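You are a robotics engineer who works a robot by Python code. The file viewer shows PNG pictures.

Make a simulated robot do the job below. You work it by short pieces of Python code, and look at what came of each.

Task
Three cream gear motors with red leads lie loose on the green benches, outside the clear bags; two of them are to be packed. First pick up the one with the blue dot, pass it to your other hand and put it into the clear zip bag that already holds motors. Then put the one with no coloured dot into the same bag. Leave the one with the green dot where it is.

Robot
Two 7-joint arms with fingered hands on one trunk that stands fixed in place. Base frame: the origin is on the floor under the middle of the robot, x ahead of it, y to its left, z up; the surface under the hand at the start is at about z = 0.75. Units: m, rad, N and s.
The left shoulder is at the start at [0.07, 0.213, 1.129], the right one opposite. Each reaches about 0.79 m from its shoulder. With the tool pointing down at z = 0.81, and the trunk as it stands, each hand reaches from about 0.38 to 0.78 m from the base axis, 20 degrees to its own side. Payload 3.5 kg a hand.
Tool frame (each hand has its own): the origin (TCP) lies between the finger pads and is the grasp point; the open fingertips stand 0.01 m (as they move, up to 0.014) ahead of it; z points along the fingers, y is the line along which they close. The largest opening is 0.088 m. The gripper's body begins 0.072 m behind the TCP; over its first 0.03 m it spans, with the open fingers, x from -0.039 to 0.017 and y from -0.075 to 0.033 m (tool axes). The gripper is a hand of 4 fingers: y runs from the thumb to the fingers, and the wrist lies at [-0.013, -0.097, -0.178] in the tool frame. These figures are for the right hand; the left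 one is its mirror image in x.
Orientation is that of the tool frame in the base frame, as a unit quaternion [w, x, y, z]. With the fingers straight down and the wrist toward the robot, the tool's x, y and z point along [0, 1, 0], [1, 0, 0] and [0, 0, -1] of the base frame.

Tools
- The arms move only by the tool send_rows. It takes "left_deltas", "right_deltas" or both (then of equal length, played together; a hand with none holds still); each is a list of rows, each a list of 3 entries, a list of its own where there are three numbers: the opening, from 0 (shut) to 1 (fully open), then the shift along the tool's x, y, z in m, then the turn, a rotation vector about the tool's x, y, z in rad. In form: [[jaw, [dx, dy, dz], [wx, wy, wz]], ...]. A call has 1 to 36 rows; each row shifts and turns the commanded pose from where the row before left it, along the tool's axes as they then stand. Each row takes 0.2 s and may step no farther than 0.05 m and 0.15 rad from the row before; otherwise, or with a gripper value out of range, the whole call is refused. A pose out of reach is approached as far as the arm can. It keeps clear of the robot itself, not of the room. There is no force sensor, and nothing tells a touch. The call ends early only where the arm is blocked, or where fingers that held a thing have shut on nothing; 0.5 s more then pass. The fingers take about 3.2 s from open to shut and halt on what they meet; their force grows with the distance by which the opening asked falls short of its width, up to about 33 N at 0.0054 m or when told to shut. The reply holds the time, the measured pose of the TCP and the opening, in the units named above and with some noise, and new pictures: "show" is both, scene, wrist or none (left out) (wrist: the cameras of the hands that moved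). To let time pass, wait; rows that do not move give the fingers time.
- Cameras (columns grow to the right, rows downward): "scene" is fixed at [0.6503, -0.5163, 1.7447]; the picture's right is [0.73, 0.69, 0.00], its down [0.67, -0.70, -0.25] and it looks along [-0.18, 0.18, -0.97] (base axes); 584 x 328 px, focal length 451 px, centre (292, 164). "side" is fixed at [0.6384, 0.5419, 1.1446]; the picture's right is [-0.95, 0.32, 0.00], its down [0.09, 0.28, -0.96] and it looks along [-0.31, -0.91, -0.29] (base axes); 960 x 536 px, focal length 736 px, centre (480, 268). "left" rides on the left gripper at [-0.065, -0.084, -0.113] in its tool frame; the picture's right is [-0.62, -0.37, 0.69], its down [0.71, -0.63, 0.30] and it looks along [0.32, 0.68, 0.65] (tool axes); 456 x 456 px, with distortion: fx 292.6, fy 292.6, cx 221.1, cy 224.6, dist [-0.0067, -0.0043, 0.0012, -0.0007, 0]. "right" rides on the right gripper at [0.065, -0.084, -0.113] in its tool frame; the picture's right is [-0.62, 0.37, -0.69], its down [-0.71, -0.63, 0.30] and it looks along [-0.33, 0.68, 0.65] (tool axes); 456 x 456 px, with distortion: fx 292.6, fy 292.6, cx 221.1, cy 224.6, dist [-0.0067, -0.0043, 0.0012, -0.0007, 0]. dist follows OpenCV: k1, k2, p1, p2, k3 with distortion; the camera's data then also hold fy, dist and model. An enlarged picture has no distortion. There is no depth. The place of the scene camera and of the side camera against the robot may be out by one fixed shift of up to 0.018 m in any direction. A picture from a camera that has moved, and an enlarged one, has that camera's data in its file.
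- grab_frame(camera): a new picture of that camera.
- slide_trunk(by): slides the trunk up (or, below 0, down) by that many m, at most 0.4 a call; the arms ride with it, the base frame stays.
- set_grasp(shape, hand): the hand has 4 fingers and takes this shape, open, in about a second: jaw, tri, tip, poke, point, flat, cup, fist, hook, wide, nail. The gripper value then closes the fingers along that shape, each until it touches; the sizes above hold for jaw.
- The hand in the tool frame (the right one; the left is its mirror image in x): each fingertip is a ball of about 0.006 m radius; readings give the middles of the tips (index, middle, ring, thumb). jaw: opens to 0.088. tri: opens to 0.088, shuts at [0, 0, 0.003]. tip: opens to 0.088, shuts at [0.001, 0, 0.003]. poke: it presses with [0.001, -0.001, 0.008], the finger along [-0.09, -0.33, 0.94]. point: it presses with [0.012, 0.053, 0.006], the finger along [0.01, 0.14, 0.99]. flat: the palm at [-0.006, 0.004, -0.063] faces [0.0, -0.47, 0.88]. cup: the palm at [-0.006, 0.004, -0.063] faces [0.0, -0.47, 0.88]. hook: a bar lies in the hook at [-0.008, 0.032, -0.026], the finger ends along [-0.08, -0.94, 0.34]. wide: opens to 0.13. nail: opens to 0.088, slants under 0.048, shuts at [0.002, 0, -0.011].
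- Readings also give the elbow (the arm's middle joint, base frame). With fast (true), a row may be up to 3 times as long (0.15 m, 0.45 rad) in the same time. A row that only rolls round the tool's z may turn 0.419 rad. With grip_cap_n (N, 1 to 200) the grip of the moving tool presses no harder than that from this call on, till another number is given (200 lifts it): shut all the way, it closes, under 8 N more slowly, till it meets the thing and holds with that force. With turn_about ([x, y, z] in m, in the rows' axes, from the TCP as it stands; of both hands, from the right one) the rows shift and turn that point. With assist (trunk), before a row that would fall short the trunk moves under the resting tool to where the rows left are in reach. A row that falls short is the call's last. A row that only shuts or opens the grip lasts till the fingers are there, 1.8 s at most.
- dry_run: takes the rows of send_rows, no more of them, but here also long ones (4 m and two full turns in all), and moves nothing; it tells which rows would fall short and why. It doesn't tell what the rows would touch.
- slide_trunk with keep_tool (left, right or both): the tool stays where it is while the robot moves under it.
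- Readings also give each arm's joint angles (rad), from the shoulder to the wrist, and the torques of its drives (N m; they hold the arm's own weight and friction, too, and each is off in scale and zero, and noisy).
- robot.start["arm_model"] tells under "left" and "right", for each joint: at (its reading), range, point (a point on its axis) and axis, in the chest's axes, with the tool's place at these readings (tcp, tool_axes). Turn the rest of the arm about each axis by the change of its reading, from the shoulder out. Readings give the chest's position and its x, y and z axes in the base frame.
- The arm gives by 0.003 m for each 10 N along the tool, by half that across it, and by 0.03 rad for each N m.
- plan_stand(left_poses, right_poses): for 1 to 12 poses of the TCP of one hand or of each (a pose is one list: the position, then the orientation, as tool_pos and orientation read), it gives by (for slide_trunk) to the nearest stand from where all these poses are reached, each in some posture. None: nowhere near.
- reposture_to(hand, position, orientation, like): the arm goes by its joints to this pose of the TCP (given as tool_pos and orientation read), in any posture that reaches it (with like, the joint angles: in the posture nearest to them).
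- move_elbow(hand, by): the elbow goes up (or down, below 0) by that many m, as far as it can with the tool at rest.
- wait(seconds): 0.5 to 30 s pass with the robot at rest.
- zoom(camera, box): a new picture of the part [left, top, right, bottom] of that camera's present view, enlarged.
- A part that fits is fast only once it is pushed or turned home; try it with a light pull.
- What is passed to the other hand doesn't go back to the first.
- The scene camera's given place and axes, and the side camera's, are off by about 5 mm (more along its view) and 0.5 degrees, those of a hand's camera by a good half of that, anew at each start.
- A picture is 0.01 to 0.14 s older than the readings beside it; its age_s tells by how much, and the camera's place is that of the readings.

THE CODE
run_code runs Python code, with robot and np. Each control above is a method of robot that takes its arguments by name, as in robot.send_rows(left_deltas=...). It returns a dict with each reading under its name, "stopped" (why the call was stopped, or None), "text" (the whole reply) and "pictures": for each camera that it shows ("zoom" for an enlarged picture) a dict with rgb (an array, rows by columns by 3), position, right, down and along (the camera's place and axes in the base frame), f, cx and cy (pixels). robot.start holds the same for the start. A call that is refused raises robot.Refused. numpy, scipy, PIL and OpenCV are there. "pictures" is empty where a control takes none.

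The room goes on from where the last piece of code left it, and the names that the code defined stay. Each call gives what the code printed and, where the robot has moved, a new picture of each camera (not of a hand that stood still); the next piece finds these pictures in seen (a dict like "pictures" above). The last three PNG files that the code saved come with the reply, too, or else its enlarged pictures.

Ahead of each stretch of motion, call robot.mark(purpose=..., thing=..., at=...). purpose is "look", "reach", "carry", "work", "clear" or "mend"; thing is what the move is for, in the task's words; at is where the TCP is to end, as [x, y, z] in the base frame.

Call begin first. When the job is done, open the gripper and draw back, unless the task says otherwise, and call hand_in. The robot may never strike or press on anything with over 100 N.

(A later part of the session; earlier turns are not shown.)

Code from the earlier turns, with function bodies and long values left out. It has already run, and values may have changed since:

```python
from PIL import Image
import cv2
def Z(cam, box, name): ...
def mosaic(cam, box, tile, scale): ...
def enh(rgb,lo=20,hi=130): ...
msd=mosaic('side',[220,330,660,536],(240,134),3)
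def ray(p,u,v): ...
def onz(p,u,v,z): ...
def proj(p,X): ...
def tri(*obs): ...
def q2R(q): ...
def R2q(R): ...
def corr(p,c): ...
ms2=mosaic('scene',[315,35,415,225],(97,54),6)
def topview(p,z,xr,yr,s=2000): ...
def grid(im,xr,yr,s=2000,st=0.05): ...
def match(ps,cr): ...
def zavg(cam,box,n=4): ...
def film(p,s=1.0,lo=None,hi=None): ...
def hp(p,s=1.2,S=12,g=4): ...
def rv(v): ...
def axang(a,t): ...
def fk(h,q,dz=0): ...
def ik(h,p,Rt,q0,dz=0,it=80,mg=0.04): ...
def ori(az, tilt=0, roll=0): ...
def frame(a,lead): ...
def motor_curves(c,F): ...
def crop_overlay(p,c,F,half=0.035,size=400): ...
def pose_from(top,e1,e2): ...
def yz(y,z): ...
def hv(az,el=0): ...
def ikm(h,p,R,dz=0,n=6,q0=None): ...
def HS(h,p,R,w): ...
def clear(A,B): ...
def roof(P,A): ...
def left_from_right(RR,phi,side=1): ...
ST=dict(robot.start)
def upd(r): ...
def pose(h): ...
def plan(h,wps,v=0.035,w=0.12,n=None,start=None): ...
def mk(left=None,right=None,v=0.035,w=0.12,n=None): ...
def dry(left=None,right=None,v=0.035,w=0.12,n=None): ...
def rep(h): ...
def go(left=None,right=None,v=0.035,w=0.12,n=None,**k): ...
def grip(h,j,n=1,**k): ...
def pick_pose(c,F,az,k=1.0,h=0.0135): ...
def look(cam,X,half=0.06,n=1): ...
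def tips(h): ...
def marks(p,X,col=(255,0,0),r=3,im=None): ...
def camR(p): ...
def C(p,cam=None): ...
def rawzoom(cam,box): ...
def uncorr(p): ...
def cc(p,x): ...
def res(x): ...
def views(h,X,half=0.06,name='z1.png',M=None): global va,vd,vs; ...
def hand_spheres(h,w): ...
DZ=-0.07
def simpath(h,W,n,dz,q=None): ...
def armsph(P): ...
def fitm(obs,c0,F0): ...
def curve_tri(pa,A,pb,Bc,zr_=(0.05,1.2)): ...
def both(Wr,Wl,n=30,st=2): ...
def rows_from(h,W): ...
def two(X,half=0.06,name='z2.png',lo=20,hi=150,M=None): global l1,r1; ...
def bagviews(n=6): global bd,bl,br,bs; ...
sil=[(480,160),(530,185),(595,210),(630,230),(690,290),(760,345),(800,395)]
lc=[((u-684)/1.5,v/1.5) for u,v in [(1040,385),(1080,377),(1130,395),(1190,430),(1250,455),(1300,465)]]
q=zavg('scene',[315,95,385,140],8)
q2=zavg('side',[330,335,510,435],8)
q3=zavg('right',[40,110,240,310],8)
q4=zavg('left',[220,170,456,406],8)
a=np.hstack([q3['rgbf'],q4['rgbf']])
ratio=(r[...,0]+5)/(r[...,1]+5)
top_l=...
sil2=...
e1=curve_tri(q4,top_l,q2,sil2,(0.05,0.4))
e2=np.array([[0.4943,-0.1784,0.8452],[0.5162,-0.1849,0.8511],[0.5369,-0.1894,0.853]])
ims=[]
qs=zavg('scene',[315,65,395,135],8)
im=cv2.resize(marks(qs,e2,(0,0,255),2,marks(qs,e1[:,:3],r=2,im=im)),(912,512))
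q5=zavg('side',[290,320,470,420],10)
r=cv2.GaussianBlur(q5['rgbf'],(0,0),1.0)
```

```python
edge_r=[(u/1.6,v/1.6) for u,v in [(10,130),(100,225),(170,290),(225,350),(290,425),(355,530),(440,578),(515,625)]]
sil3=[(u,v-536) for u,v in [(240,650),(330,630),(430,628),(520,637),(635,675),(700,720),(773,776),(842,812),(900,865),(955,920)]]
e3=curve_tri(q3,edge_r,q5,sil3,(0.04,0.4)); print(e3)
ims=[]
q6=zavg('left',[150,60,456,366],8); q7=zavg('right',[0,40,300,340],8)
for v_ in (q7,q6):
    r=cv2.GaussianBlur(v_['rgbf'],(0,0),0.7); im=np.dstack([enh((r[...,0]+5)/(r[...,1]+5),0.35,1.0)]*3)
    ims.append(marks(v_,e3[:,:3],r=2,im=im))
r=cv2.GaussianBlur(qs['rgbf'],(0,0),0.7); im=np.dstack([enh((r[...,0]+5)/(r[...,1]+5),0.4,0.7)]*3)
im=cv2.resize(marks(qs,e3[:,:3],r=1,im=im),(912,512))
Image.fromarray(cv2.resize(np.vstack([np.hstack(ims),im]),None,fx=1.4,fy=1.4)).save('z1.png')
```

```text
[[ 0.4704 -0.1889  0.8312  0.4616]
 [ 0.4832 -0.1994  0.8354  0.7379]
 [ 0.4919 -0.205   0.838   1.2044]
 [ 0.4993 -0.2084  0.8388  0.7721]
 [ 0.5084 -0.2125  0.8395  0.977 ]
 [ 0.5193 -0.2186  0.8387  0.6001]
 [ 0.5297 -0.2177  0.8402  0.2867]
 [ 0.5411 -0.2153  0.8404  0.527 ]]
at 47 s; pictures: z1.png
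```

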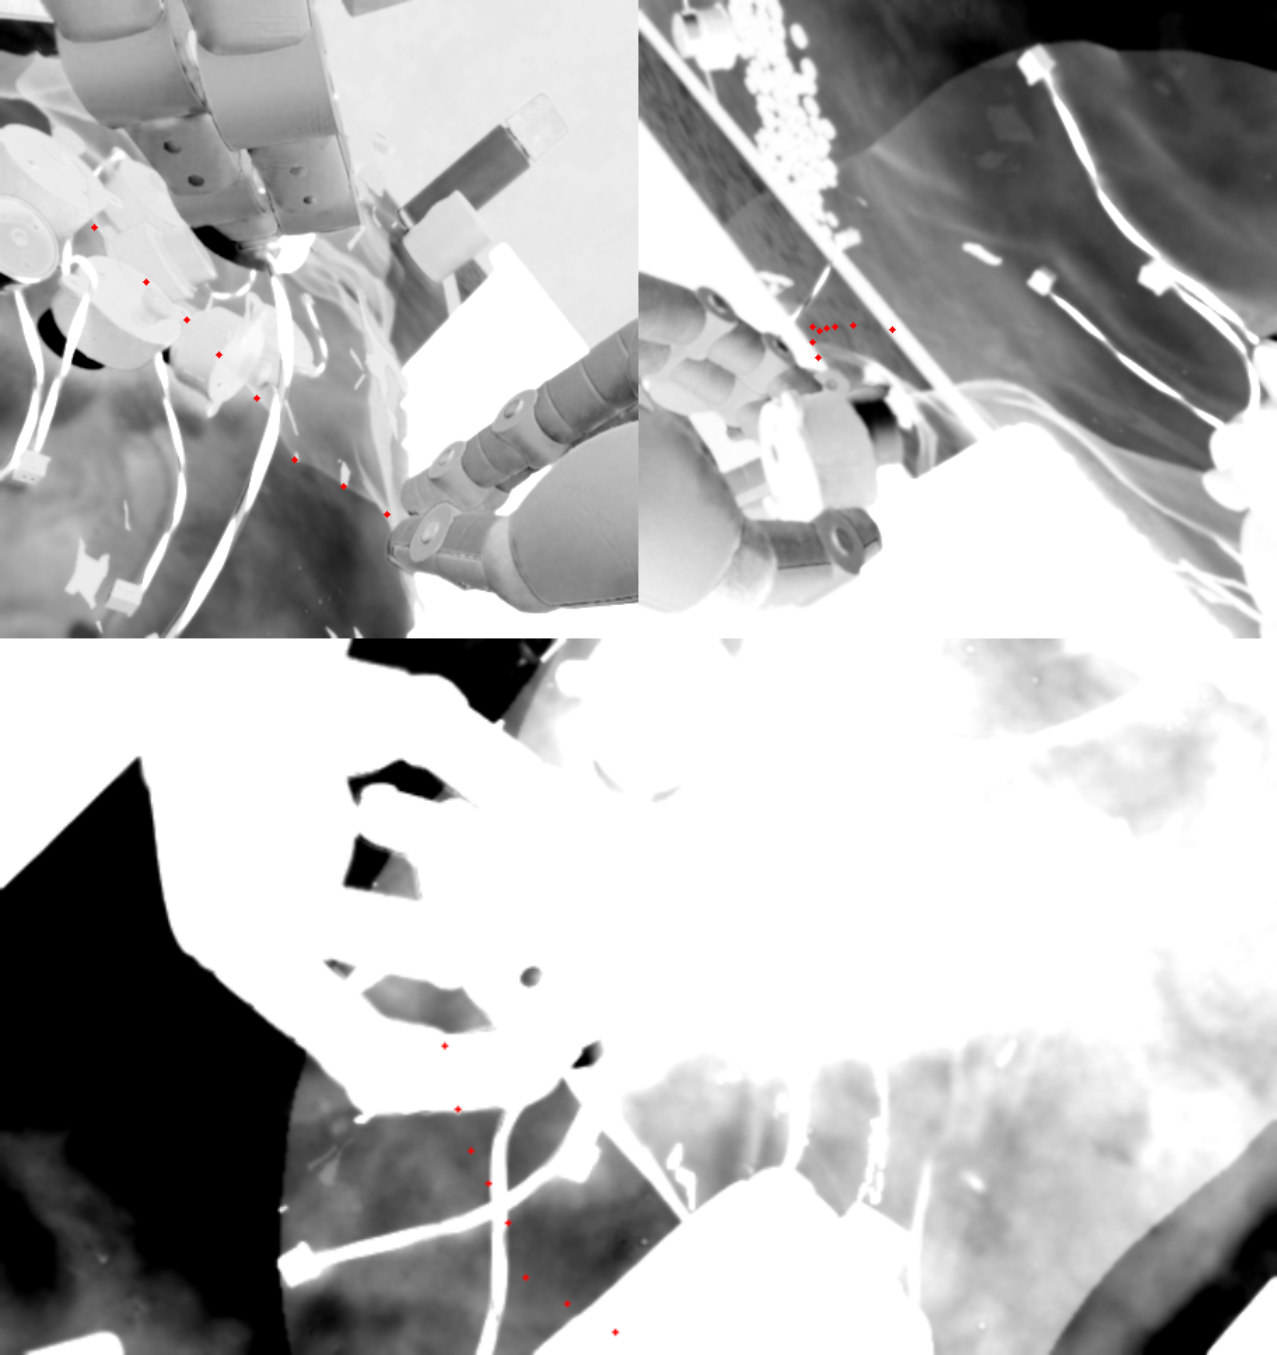

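```python
sl=[(215,330),(230,349),(245,368),(260,387),(275,405)]
e4=curve_tri(bs,sl,q3,edge_r,(0.85,1.2)); print(e4)
lb=[((u-730)/1.6,v/1.6) for u,v in [(905,245),(980,232),(1050,222),(1110,243),(1180,300),(1260,337),(1350,360)]]
print(curve_tri(bs,sl,q4,lb,(0.85,1.2)))
e5=curve_tri(q3,edge_r,q4,lb,(0.04,0.4)); print(e5)
r=cv2.GaussianBlur(q5['rgbf'],(0,0),1.0)
a=marks(q5,e5[:,:3],(0,0,255),3,marks(q5,e4[:,:3],r=3,im=np.dstack([enh((r[...,0]+5)/(r[...,1]+5),0.45,0.8)]*3)))
r=cv2.GaussianBlur(qs['rgbf'],(0,0),0.7); im=np.dstack([enh((r[...,0]+5)/(r[...,1]+5),0.35,0.9)]*3)
b=cv2.resize(marks(qs,e5[:,:3],(0,0,255),2,im),(960,539))
Image.fromarray(np.vstack([a,b])).save('z1.png')
```

```text
[[ 0.4895 -0.1685  0.8186  0.314 ]
 [ 0.5004 -0.1707  0.8188  0.3237]
 [ 0.5111 -0.1727  0.8183  0.3599]
 [ 0.5216 -0.1742  0.8165  0.2565]
 [ 0.5317 -0.175   0.8135  0.3402]]
[[ 0.4892 -0.1679  0.8169  0.103 ]
 [ 0.4994 -0.1686  0.8129  0.1827]
 [ 0.5096 -0.169   0.8082  0.1655]
 [ 0.5198 -0.1696  0.8039  0.1496]
 [ 0.5296 -0.1694  0.7981  0.0744]]
[[ 0.4665 -0.1564  0.8142  5.5043]
 [ 0.4823 -0.1473  0.8075  0.2099]
 [ 0.4941 -0.1704  0.8195  0.2726]
 [ 0.5042 -0.1734  0.8197  0.0329]
 [ 0.517  -0.1767  0.8193  0.4341]
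 [ 0.5343 -0.1788  0.8144  0.2822]
 [ 0.5456 -0.185   0.821   0.227 ]
 [ 0.5581 -0.1869  0.8241  8.32  ]]
at 47 s; pictures: z1.png
```

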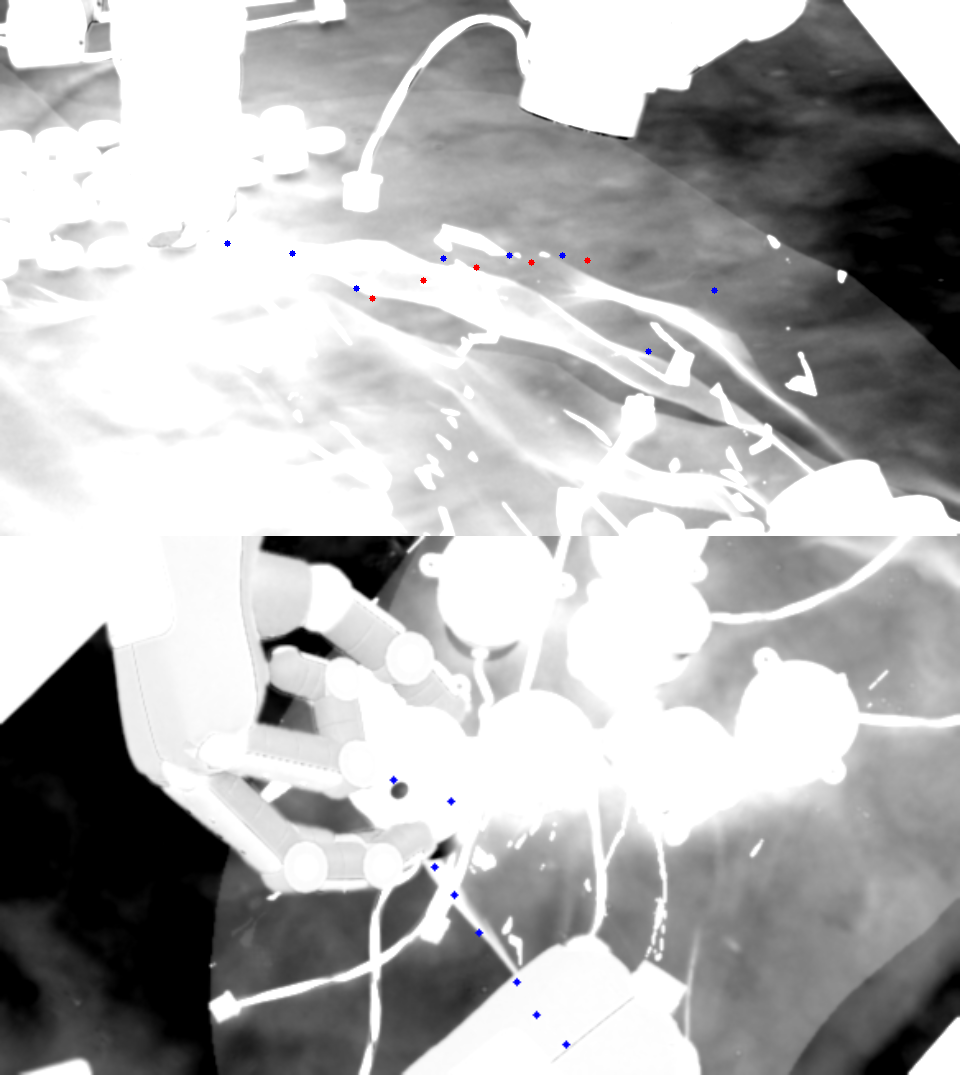

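```python
q8=zavg('right',[140,200,290,350],8); q9=zavg('left',[215,205,325,315],8); q10=zavg('right',[150,280,326,456],8)
a=np.hstack([q8['rgbf'],q9['rgbf'],q10['rgbf']])
g=(255*(a/150).clip(0,1)**0.7).astype(np.uint8)
Image.fromarray(cv2.resize(g,None,fx=1.3,fy=1.3)).save('z1.png')
q11=zavg('side',[270,310,430,400],12)
g=(255*(q11['rgbf']/170).clip(0,1)**0.8).astype(np.uint8)
Image.fromarray(np.vstack([g,np.dstack([hp(q11,1.5,20,4)]*3)])).save('z2.png')
```

```text
at 47 s; pictures: z1.png, z2.png
```

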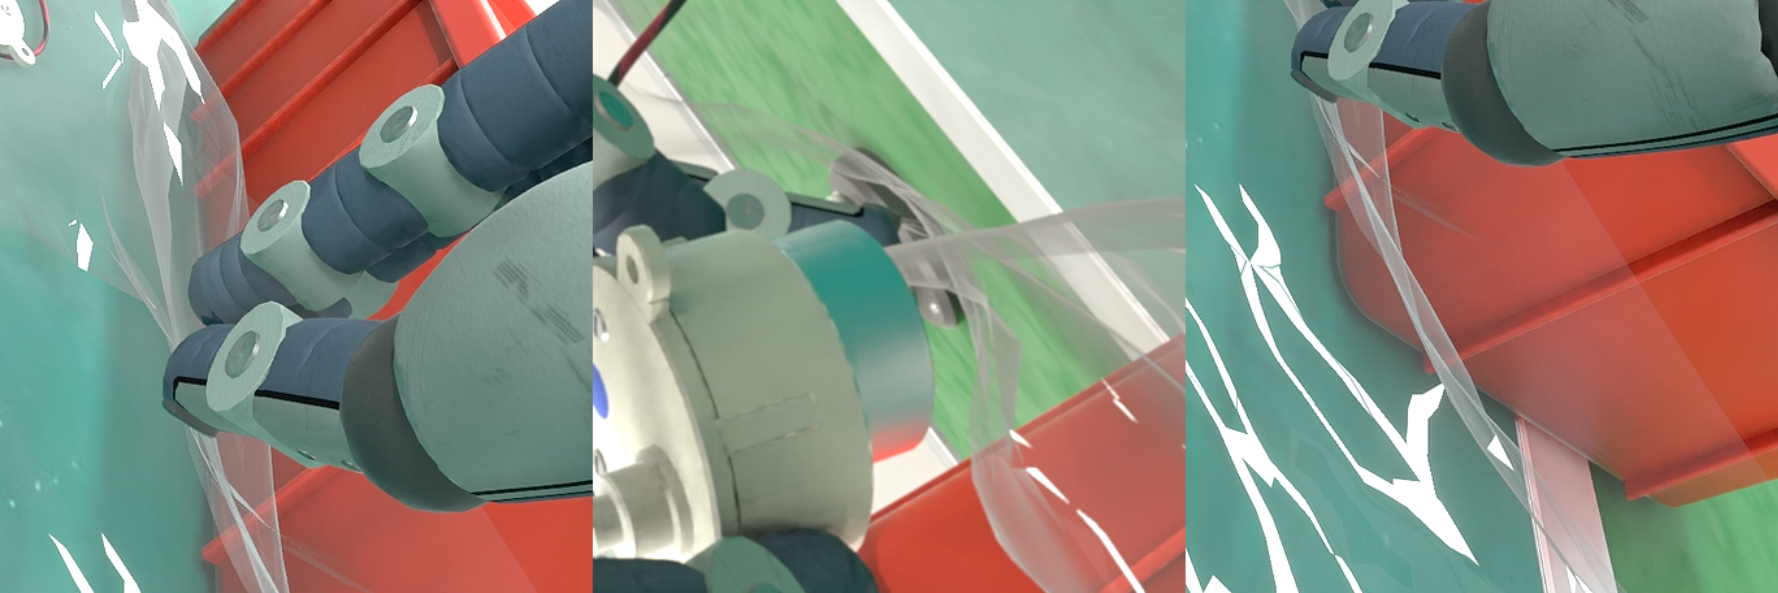

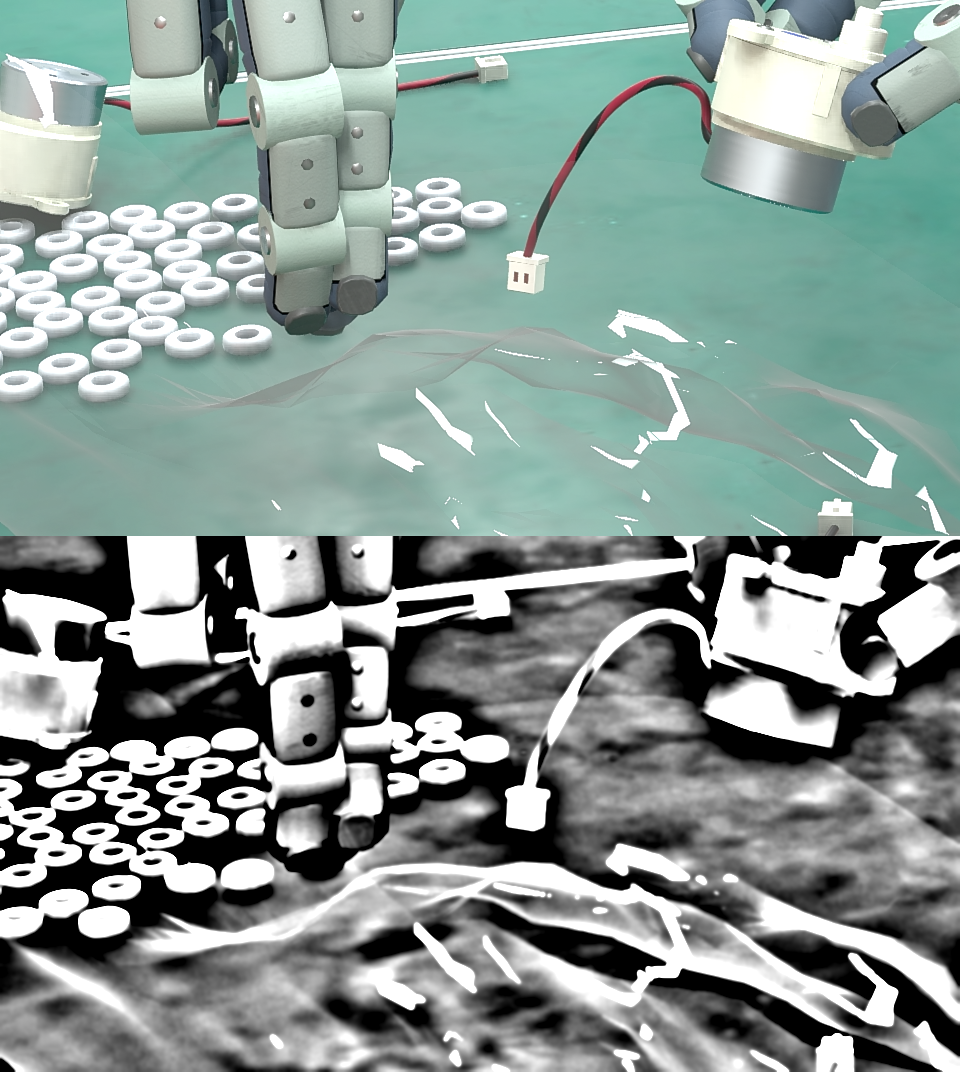

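```python
def ratio(p,s=0.8,lo=0.25,hi=0.95):
    r=cv2.GaussianBlur(p.get('rgbf',p['rgb']).astype(np.float32),(0,0),s); return np.dstack([enh((r[...,0]+5)/(r[...,1]+5),lo,hi)]*3)
lo_sc=[(232,75),(218,130),(195,180),(85,350),(78,400),(76,440),(80,480),(90,525),(155,705),(180,750),(240,785)]
sil=[(25,80),(60,72),(100,90),(180,135),(300,140),(430,135),(480,150),(530,168),(595,210),(630,230),(690,290),(760,345),(800,395),(850,480)]
e6=curve_tri(bs,lo_sc,bd,sil,(0.85,1.3)); print(e6)
e7=np.array([onz(bs,*uv,0.753) for uv in lo_sc])
fl=zavg('left',[0,0,456,456],8); fr=zavg('right',[0,0,456,456],8)
f=lambda v_: marks(v_,e7,(0,0,255),2,marks(v_,e6[:,:3],r=2,im=ratio(v_,0.6)))
Image.fromarray(cv2.resize(np.hstack([f(fr),f(fl)]),None,fx=1.8,fy=1.8)).save('z1.png')
fd=zavg('side',[200,290,640,536],8)
Image.fromarray(f(fd)).save('z2.png')
```

```text
[[ 0.4024 -0.0512  0.7802  0.1777]
 [ 0.4228 -0.0888  0.8057  0.554 ]
 [ 0.433  -0.1172  0.8113  0.5522]
 [ 0.4513 -0.2116  0.8078  0.5938]
 [ 0.4661 -0.233   0.8131  0.1452]
 [ 0.4784 -0.2479  0.8145  0.1638]
 [ 0.4926 -0.261   0.8168  0.7624]
 [ 0.5093 -0.2726  0.8144  0.5956]
 [ 0.5834 -0.3118  0.8084  1.1907]
 [ 0.6049 -0.3207  0.8158  0.4292]
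 [ 0.6341 -0.3194  0.838   0.3283]]
at 47 s; pictures: z1.png, z2.png
```

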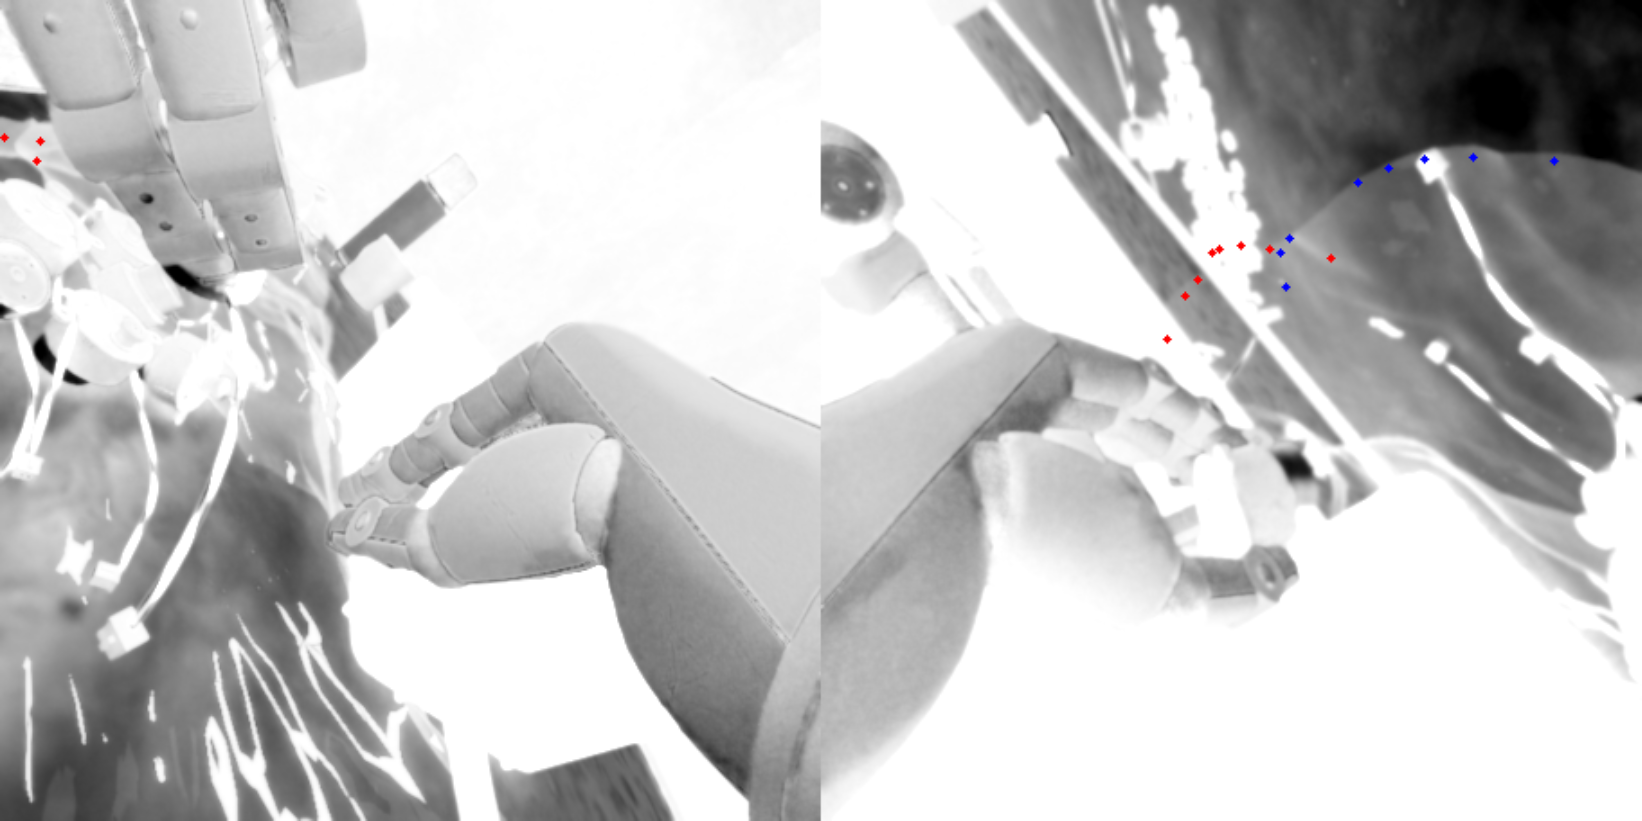

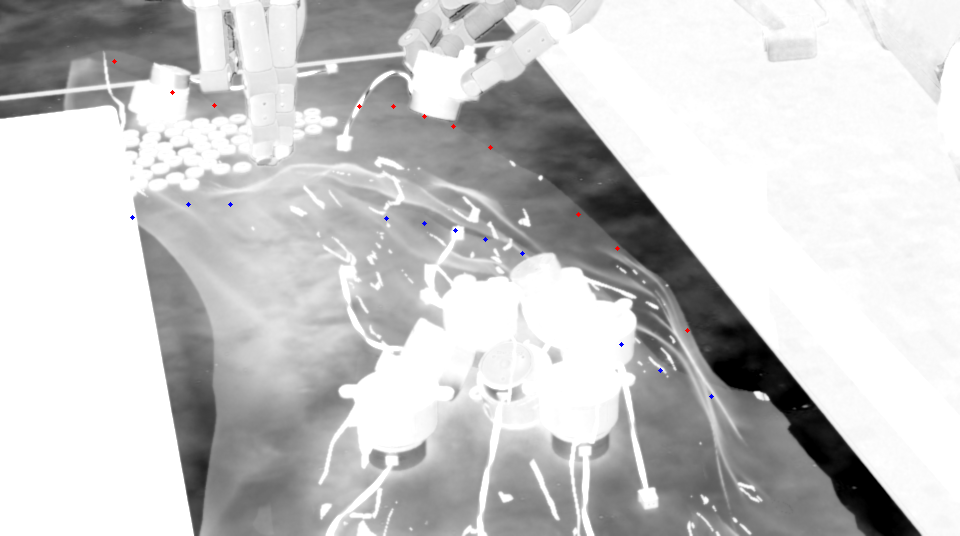

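```python
msd2=mosaic('side',[220,330,660,536],(240,134),3)
def rat(p,s=1.2):
    r=cv2.GaussianBlur(p.get('rgbf',p['rgb']).astype(np.float32),(0,0),s); return (r[...,0]+5)/(r[...,1]+5)
Image.fromarray(enh(rat(msd2)-rat(msd),-0.1,0.25)).save('z1.png')
ms3=mosaic('scene',[315,35,415,225],(97,54),6)
Image.fromarray(np.hstack([enh(rat(ms3)-rat(ms2),-0.2,0.2),enh(rat(ms3),0.25,0.8),enh(rat(ms2),0.25,0.8)])).save('z2.png')
q12=zavg('right',[0,40,130,200],8)
g=(255*(q12['rgbf']/200).clip(0,1)**0.8).astype(np.uint8)
hb=np.array([(0.4228,-0.089,0.806),(0.433,-0.117,0.811),(0.4446,-0.143,0.821),(0.451,-0.155,0.822),(0.46,-0.164,0.825),(0.472,-0.17,0.83)])
Image.fromarray(cv2.resize(np.hstack([marks(q12,hb,r=2,im=g),ratio(q12,0.7,0.6,1.05)]),None,fx=1.8,fy=1.8)).save('z3.png')
```

```text
at 47 s; pictures: z1.png, z2.png, z3.png
```

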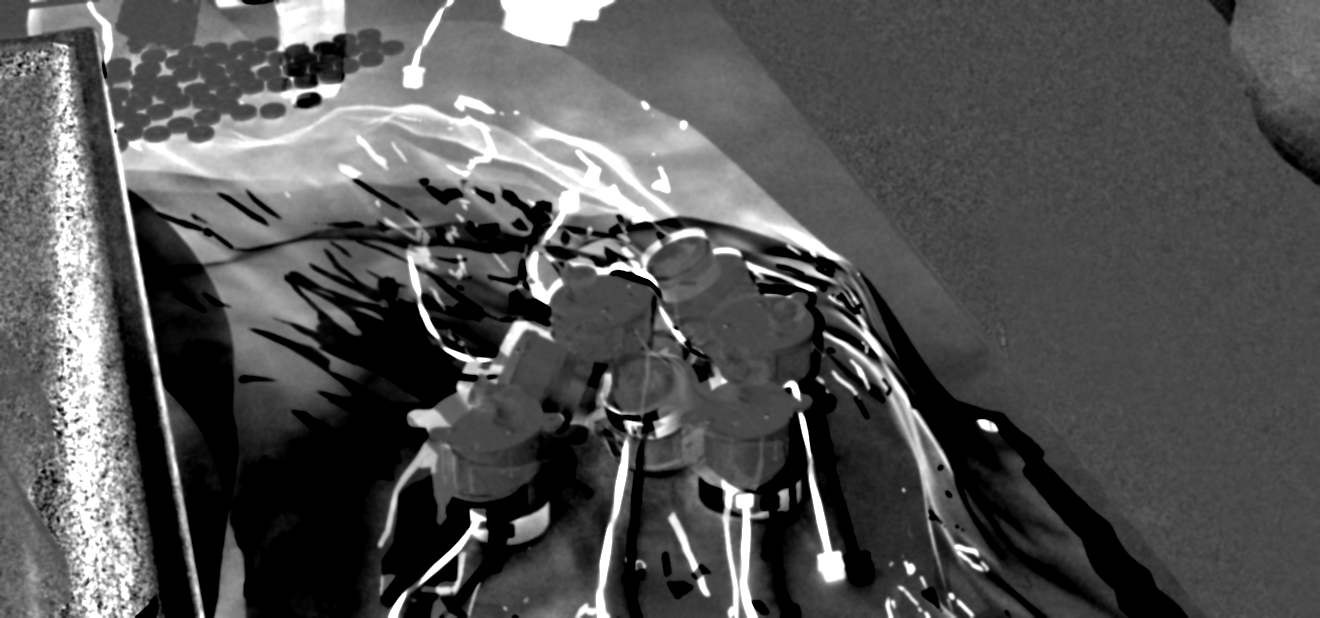

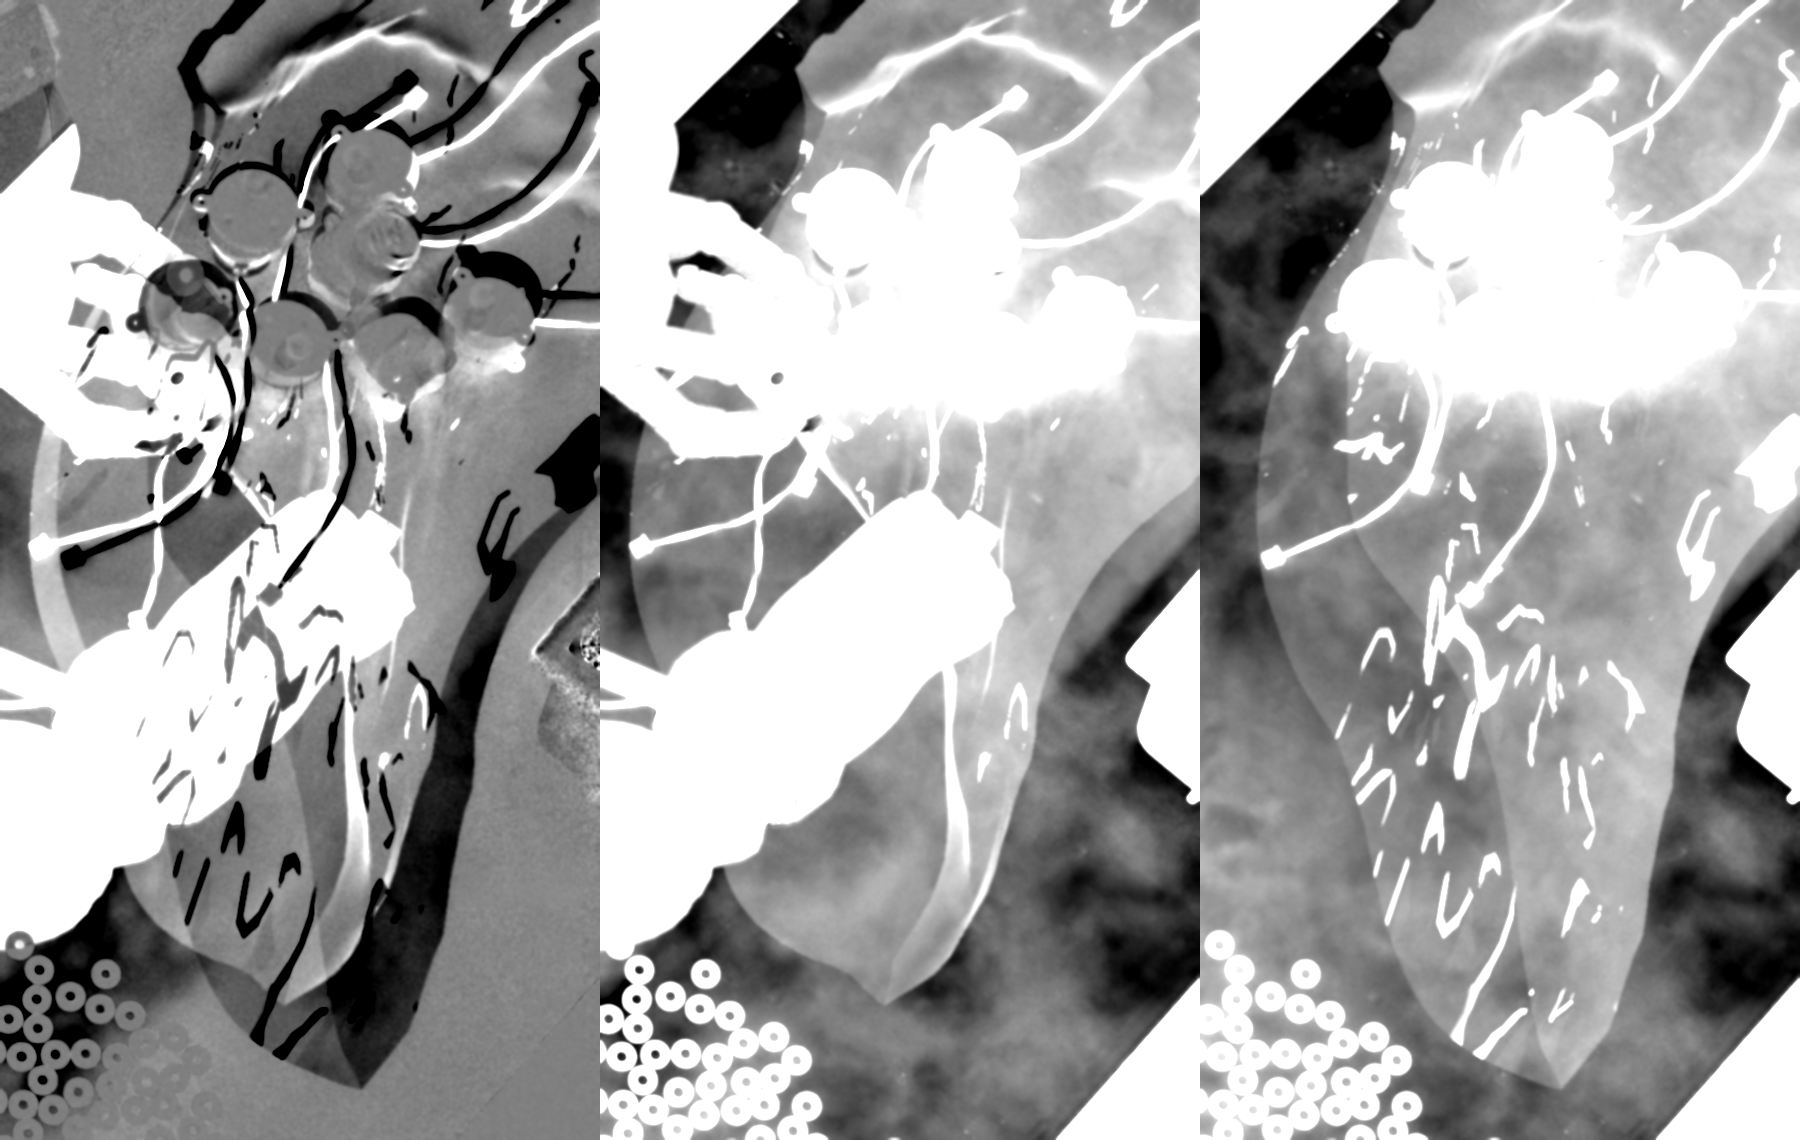

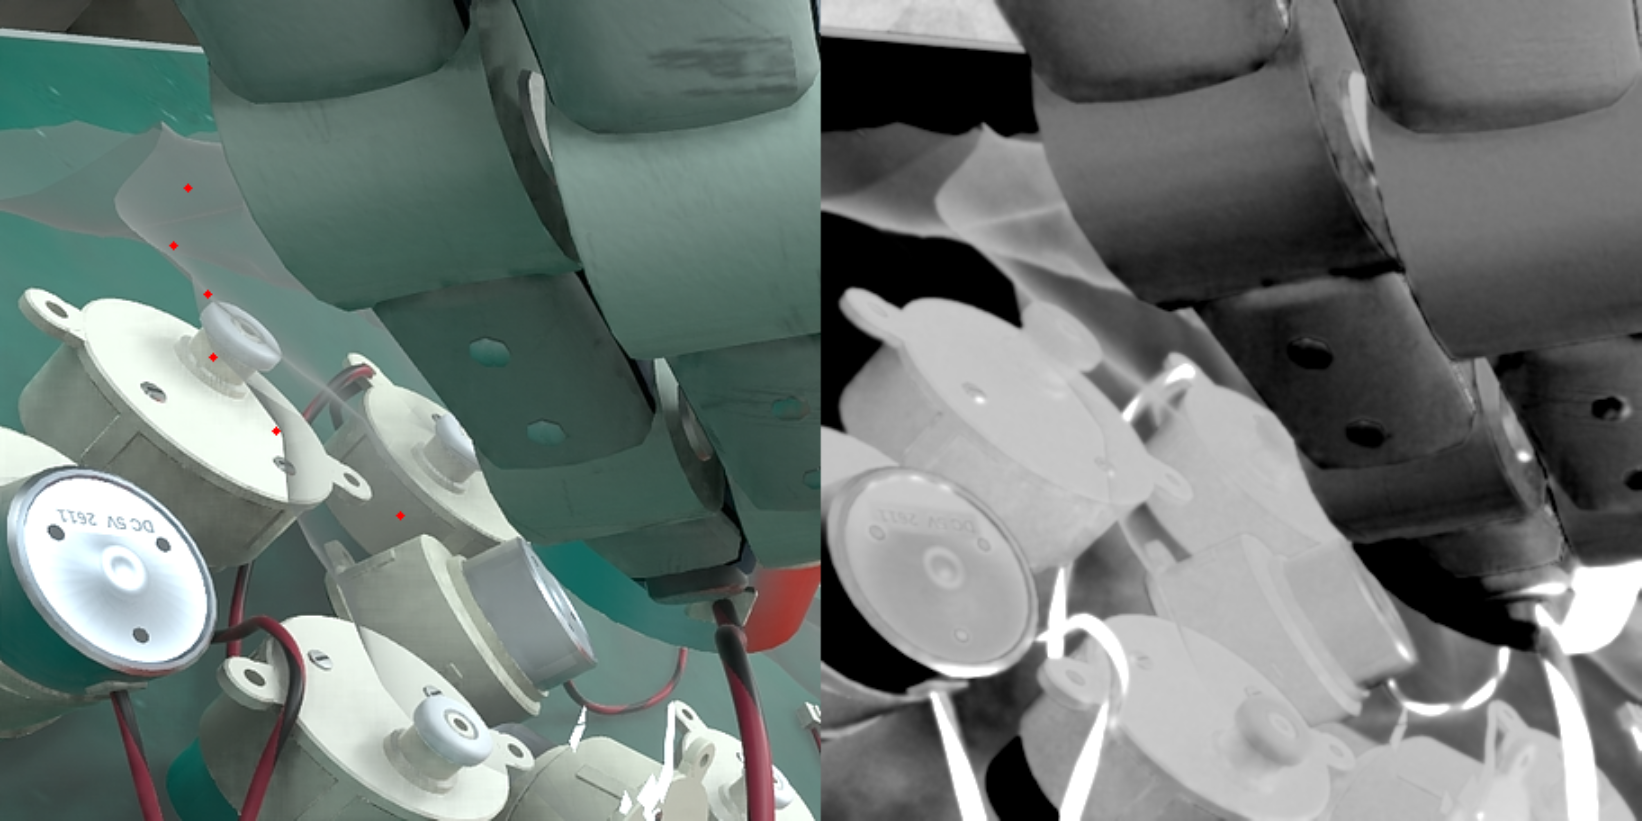

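```python
pl,Rl=pose('left'); p,R=pose('right')
EM=np.array([np.r_[onz(bs,*uv,0.772),0.021] for uv in [(205,235),(260,155),(360,115),(347,190),(288,265),(378,275),(456,245)]]); print(EM)
def chk(h,W,n=14,other=None):
    o='right' if h=='left' else 'left'; po,Ro=other or pose(o)
    B=np.vstack([HS(o,po,Ro,ST[o+'_opening']),armsph(fk(o,ik(o,po,Ro,ST[o+'_joint angles'],DZ)[0],DZ)[2])])
    q=np.array(ST[h+'_joint angles']); _,P,Q,J=plan(h,W,n=n)
    for a,b,j in zip(P,Q,J):
        q,e=ik(h,a,b,q,DZ); A=HS(h,a,b,max(j*0.088,ST[h+'_opening'])); Ar=armsph(fk(h,q,DZ)[2])
        print(a.round(3),q.round(2),'e',round(e,3),'other',round(clear(np.vstack([A,Ar]),B),3),'zmin',round((A[:,2]-A[:,3]).min(),3),'arm z',round((Ar[:,2]-Ar[:,3]).min(),3),'EM',round(clear(A,EM),3))
W1=[([0.477,-0.21,0.868],ori(-28,26,80)),([0.482,-0.225,0.845],ori(-30,26,80)),([0.495,-0.215,0.80],ori(-24,26,80))]
W2=[([0.52,-0.175,0.785],ori(-10,24,80)),([0.538,-0.135,0.78],ori(2,22,80))]
chk('left',W1+W2)
dry(left=W1+W2,v=0.02)
```

```text
[[ 0.446  -0.1184  0.772   0.021 ]
 [ 0.4378 -0.0696  0.772   0.021 ]
 [ 0.459  -0.0211  0.772   0.021 ]
 [ 0.4799 -0.055   0.772   0.021 ]
 [ 0.4847 -0.1031  0.772   0.021 ]
 [ 0.5189 -0.0779  0.772   0.021 ]
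 [ 0.5359 -0.0412  0.772   0.021 ]]
[ 0.478 -0.177  0.867] [ 1.13 -0.24  1.84  1.54  0.93  1.52 -2.39] e 0.0 other 0.053 zmin 0.851 arm z 0.9 EM 0.08
[ 0.477 -0.186  0.868] [ 1.17 -0.24  1.81  1.54  0.92  1.46 -2.4 ] e 0.0 other 0.046 zmin 0.851 arm z 0.908 EM 0.084
[ 0.477 -0.198  0.868] [ 1.23 -0.23  1.76  1.54  0.9   1.36 -2.4 ] e 0.0 other 0.037 zmin 0.851 arm z 0.922 EM 0.09
[ 0.477 -0.21   0.868] [ 1.29 -0.22  1.71  1.54  0.85  1.25 -2.41] e 0.0 other 0.029 zmin 0.851 arm z 0.934 EM 0.097
[ 0.481 -0.224  0.851] [ 1.34 -0.24  1.59  1.48  0.72  1.16 -2.42] e 0.0 other 0.023 zmin 0.833 arm z 0.917 EM 0.093
[ 0.486 -0.223  0.827] [ 1.34 -0.26  1.5   1.43  0.64  1.15 -2.41] e 0.0 other 0.03 zmin 0.81 arm z 0.893 EM 0.078
[ 0.493 -0.217  0.804] [ 1.32 -0.28  1.43  1.37  0.57  1.16 -2.39] e 0.0 other 0.039 zmin 0.787 arm z 0.87 EM 0.062
[ 0.5   -0.209  0.795] [ 1.29 -0.29  1.44  1.32  0.58  1.2  -2.38] e 0.0 other 0.042 zmin 0.778 arm z 0.862 EM 0.053
[ 0.508 -0.196  0.79 ] [ 1.26 -0.29  1.47  1.28  0.61  1.24 -2.38] e 0.0 other 0.042 zmin 0.772 arm z 0.859 EM 0.044
[ 0.517 -0.181  0.786] [ 1.23 -0.29  1.51  1.24  0.63  1.29 -2.37] e 0.0 other 0.033 zmin 0.769 arm z 0.857 EM 0.036
[ 0.524 -0.167  0.784] [ 1.2  -0.28  1.56  1.21  0.65  1.33 -2.36] e 0.0 other 0.025 zmin 0.766 arm z 0.857 EM 0.027
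[ 0.531 -0.152  0.781] [ 1.17 -0.28  1.6   1.17  0.66  1.38 -2.36] e 0.0 other 0.016 zmin 0.764 arm z 0.857 EM 0.018
[ 0.536 -0.141  0.78 ] [ 1.16 -0.28  1.64  1.15  0.67  1.41 -2.36] e 0.0 other 0.011 zmin 0.762 arm z 0.857 EM 0.012
[ 0.538 -0.135  0.78 ] [ 1.15 -0.28  1.66  1.14  0.68  1.43 -2.36] e 0.0 other 0.008 zmin 0.762 arm z 0.857 EM 0.01
13 rows: every row is in reach
left fingertips at the last pose, as now bent (base frame): [[0.55, -0.151, 0.769], [0.556, -0.147, 0.781], [0.515, -0.164, 0.826], [0.528, -0.119, 0.783]]
at 47 s; pictures: scene, side
```

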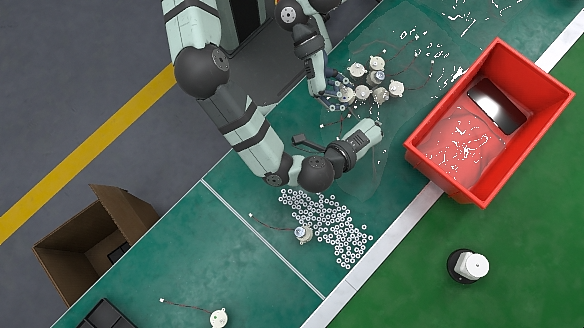

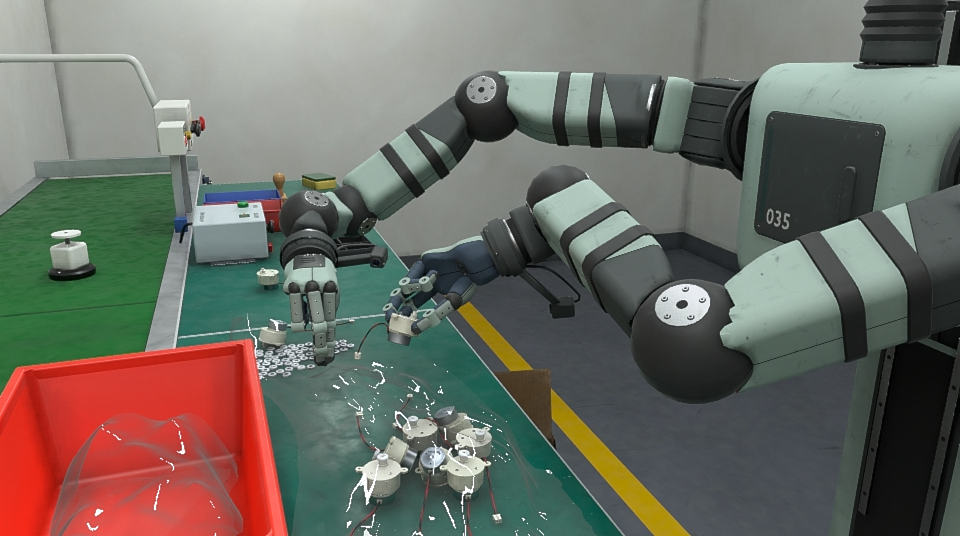

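```python
robot.mark(purpose='carry',thing='gear motor with the blue dot, into the clear zip bag',at=[0.538,-0.135,0.78])
W1=[([0.479,-0.208,0.868],ori(-26,26,80)),([0.487,-0.218,0.848],ori(-26,26,80)),([0.497,-0.212,0.822],ori(-21,26,80))]
go(left=W1,v=0.018)
bagviews()
```

```text
stopped: None clock 49.3 chest [0.004, -0.0022, 1.0595]
left err [ 0.0027 -0.002   0.    ] 0.007
left pos [0.4997, -0.214, 0.822] open 0.0273 q [1.285, -0.281, 1.545, 1.365, 0.654, 1.244, -2.419] elbow [0.3323, 0.1028, 0.9829] 
  tips [[-0.0088, 0.0196, 0.0032], [0.0075, 0.0182, 0.0027], [0.0214, -0.0025, -0.0546], [0.0002, -0.0213, 0.0023]] 
  tau [11.35, -2.2, 6.31, 1.94, -0.7, 0.79, 0.23]
at 50 s; pictures: scene, left, side, z1.png, z2.png, z3.png
```

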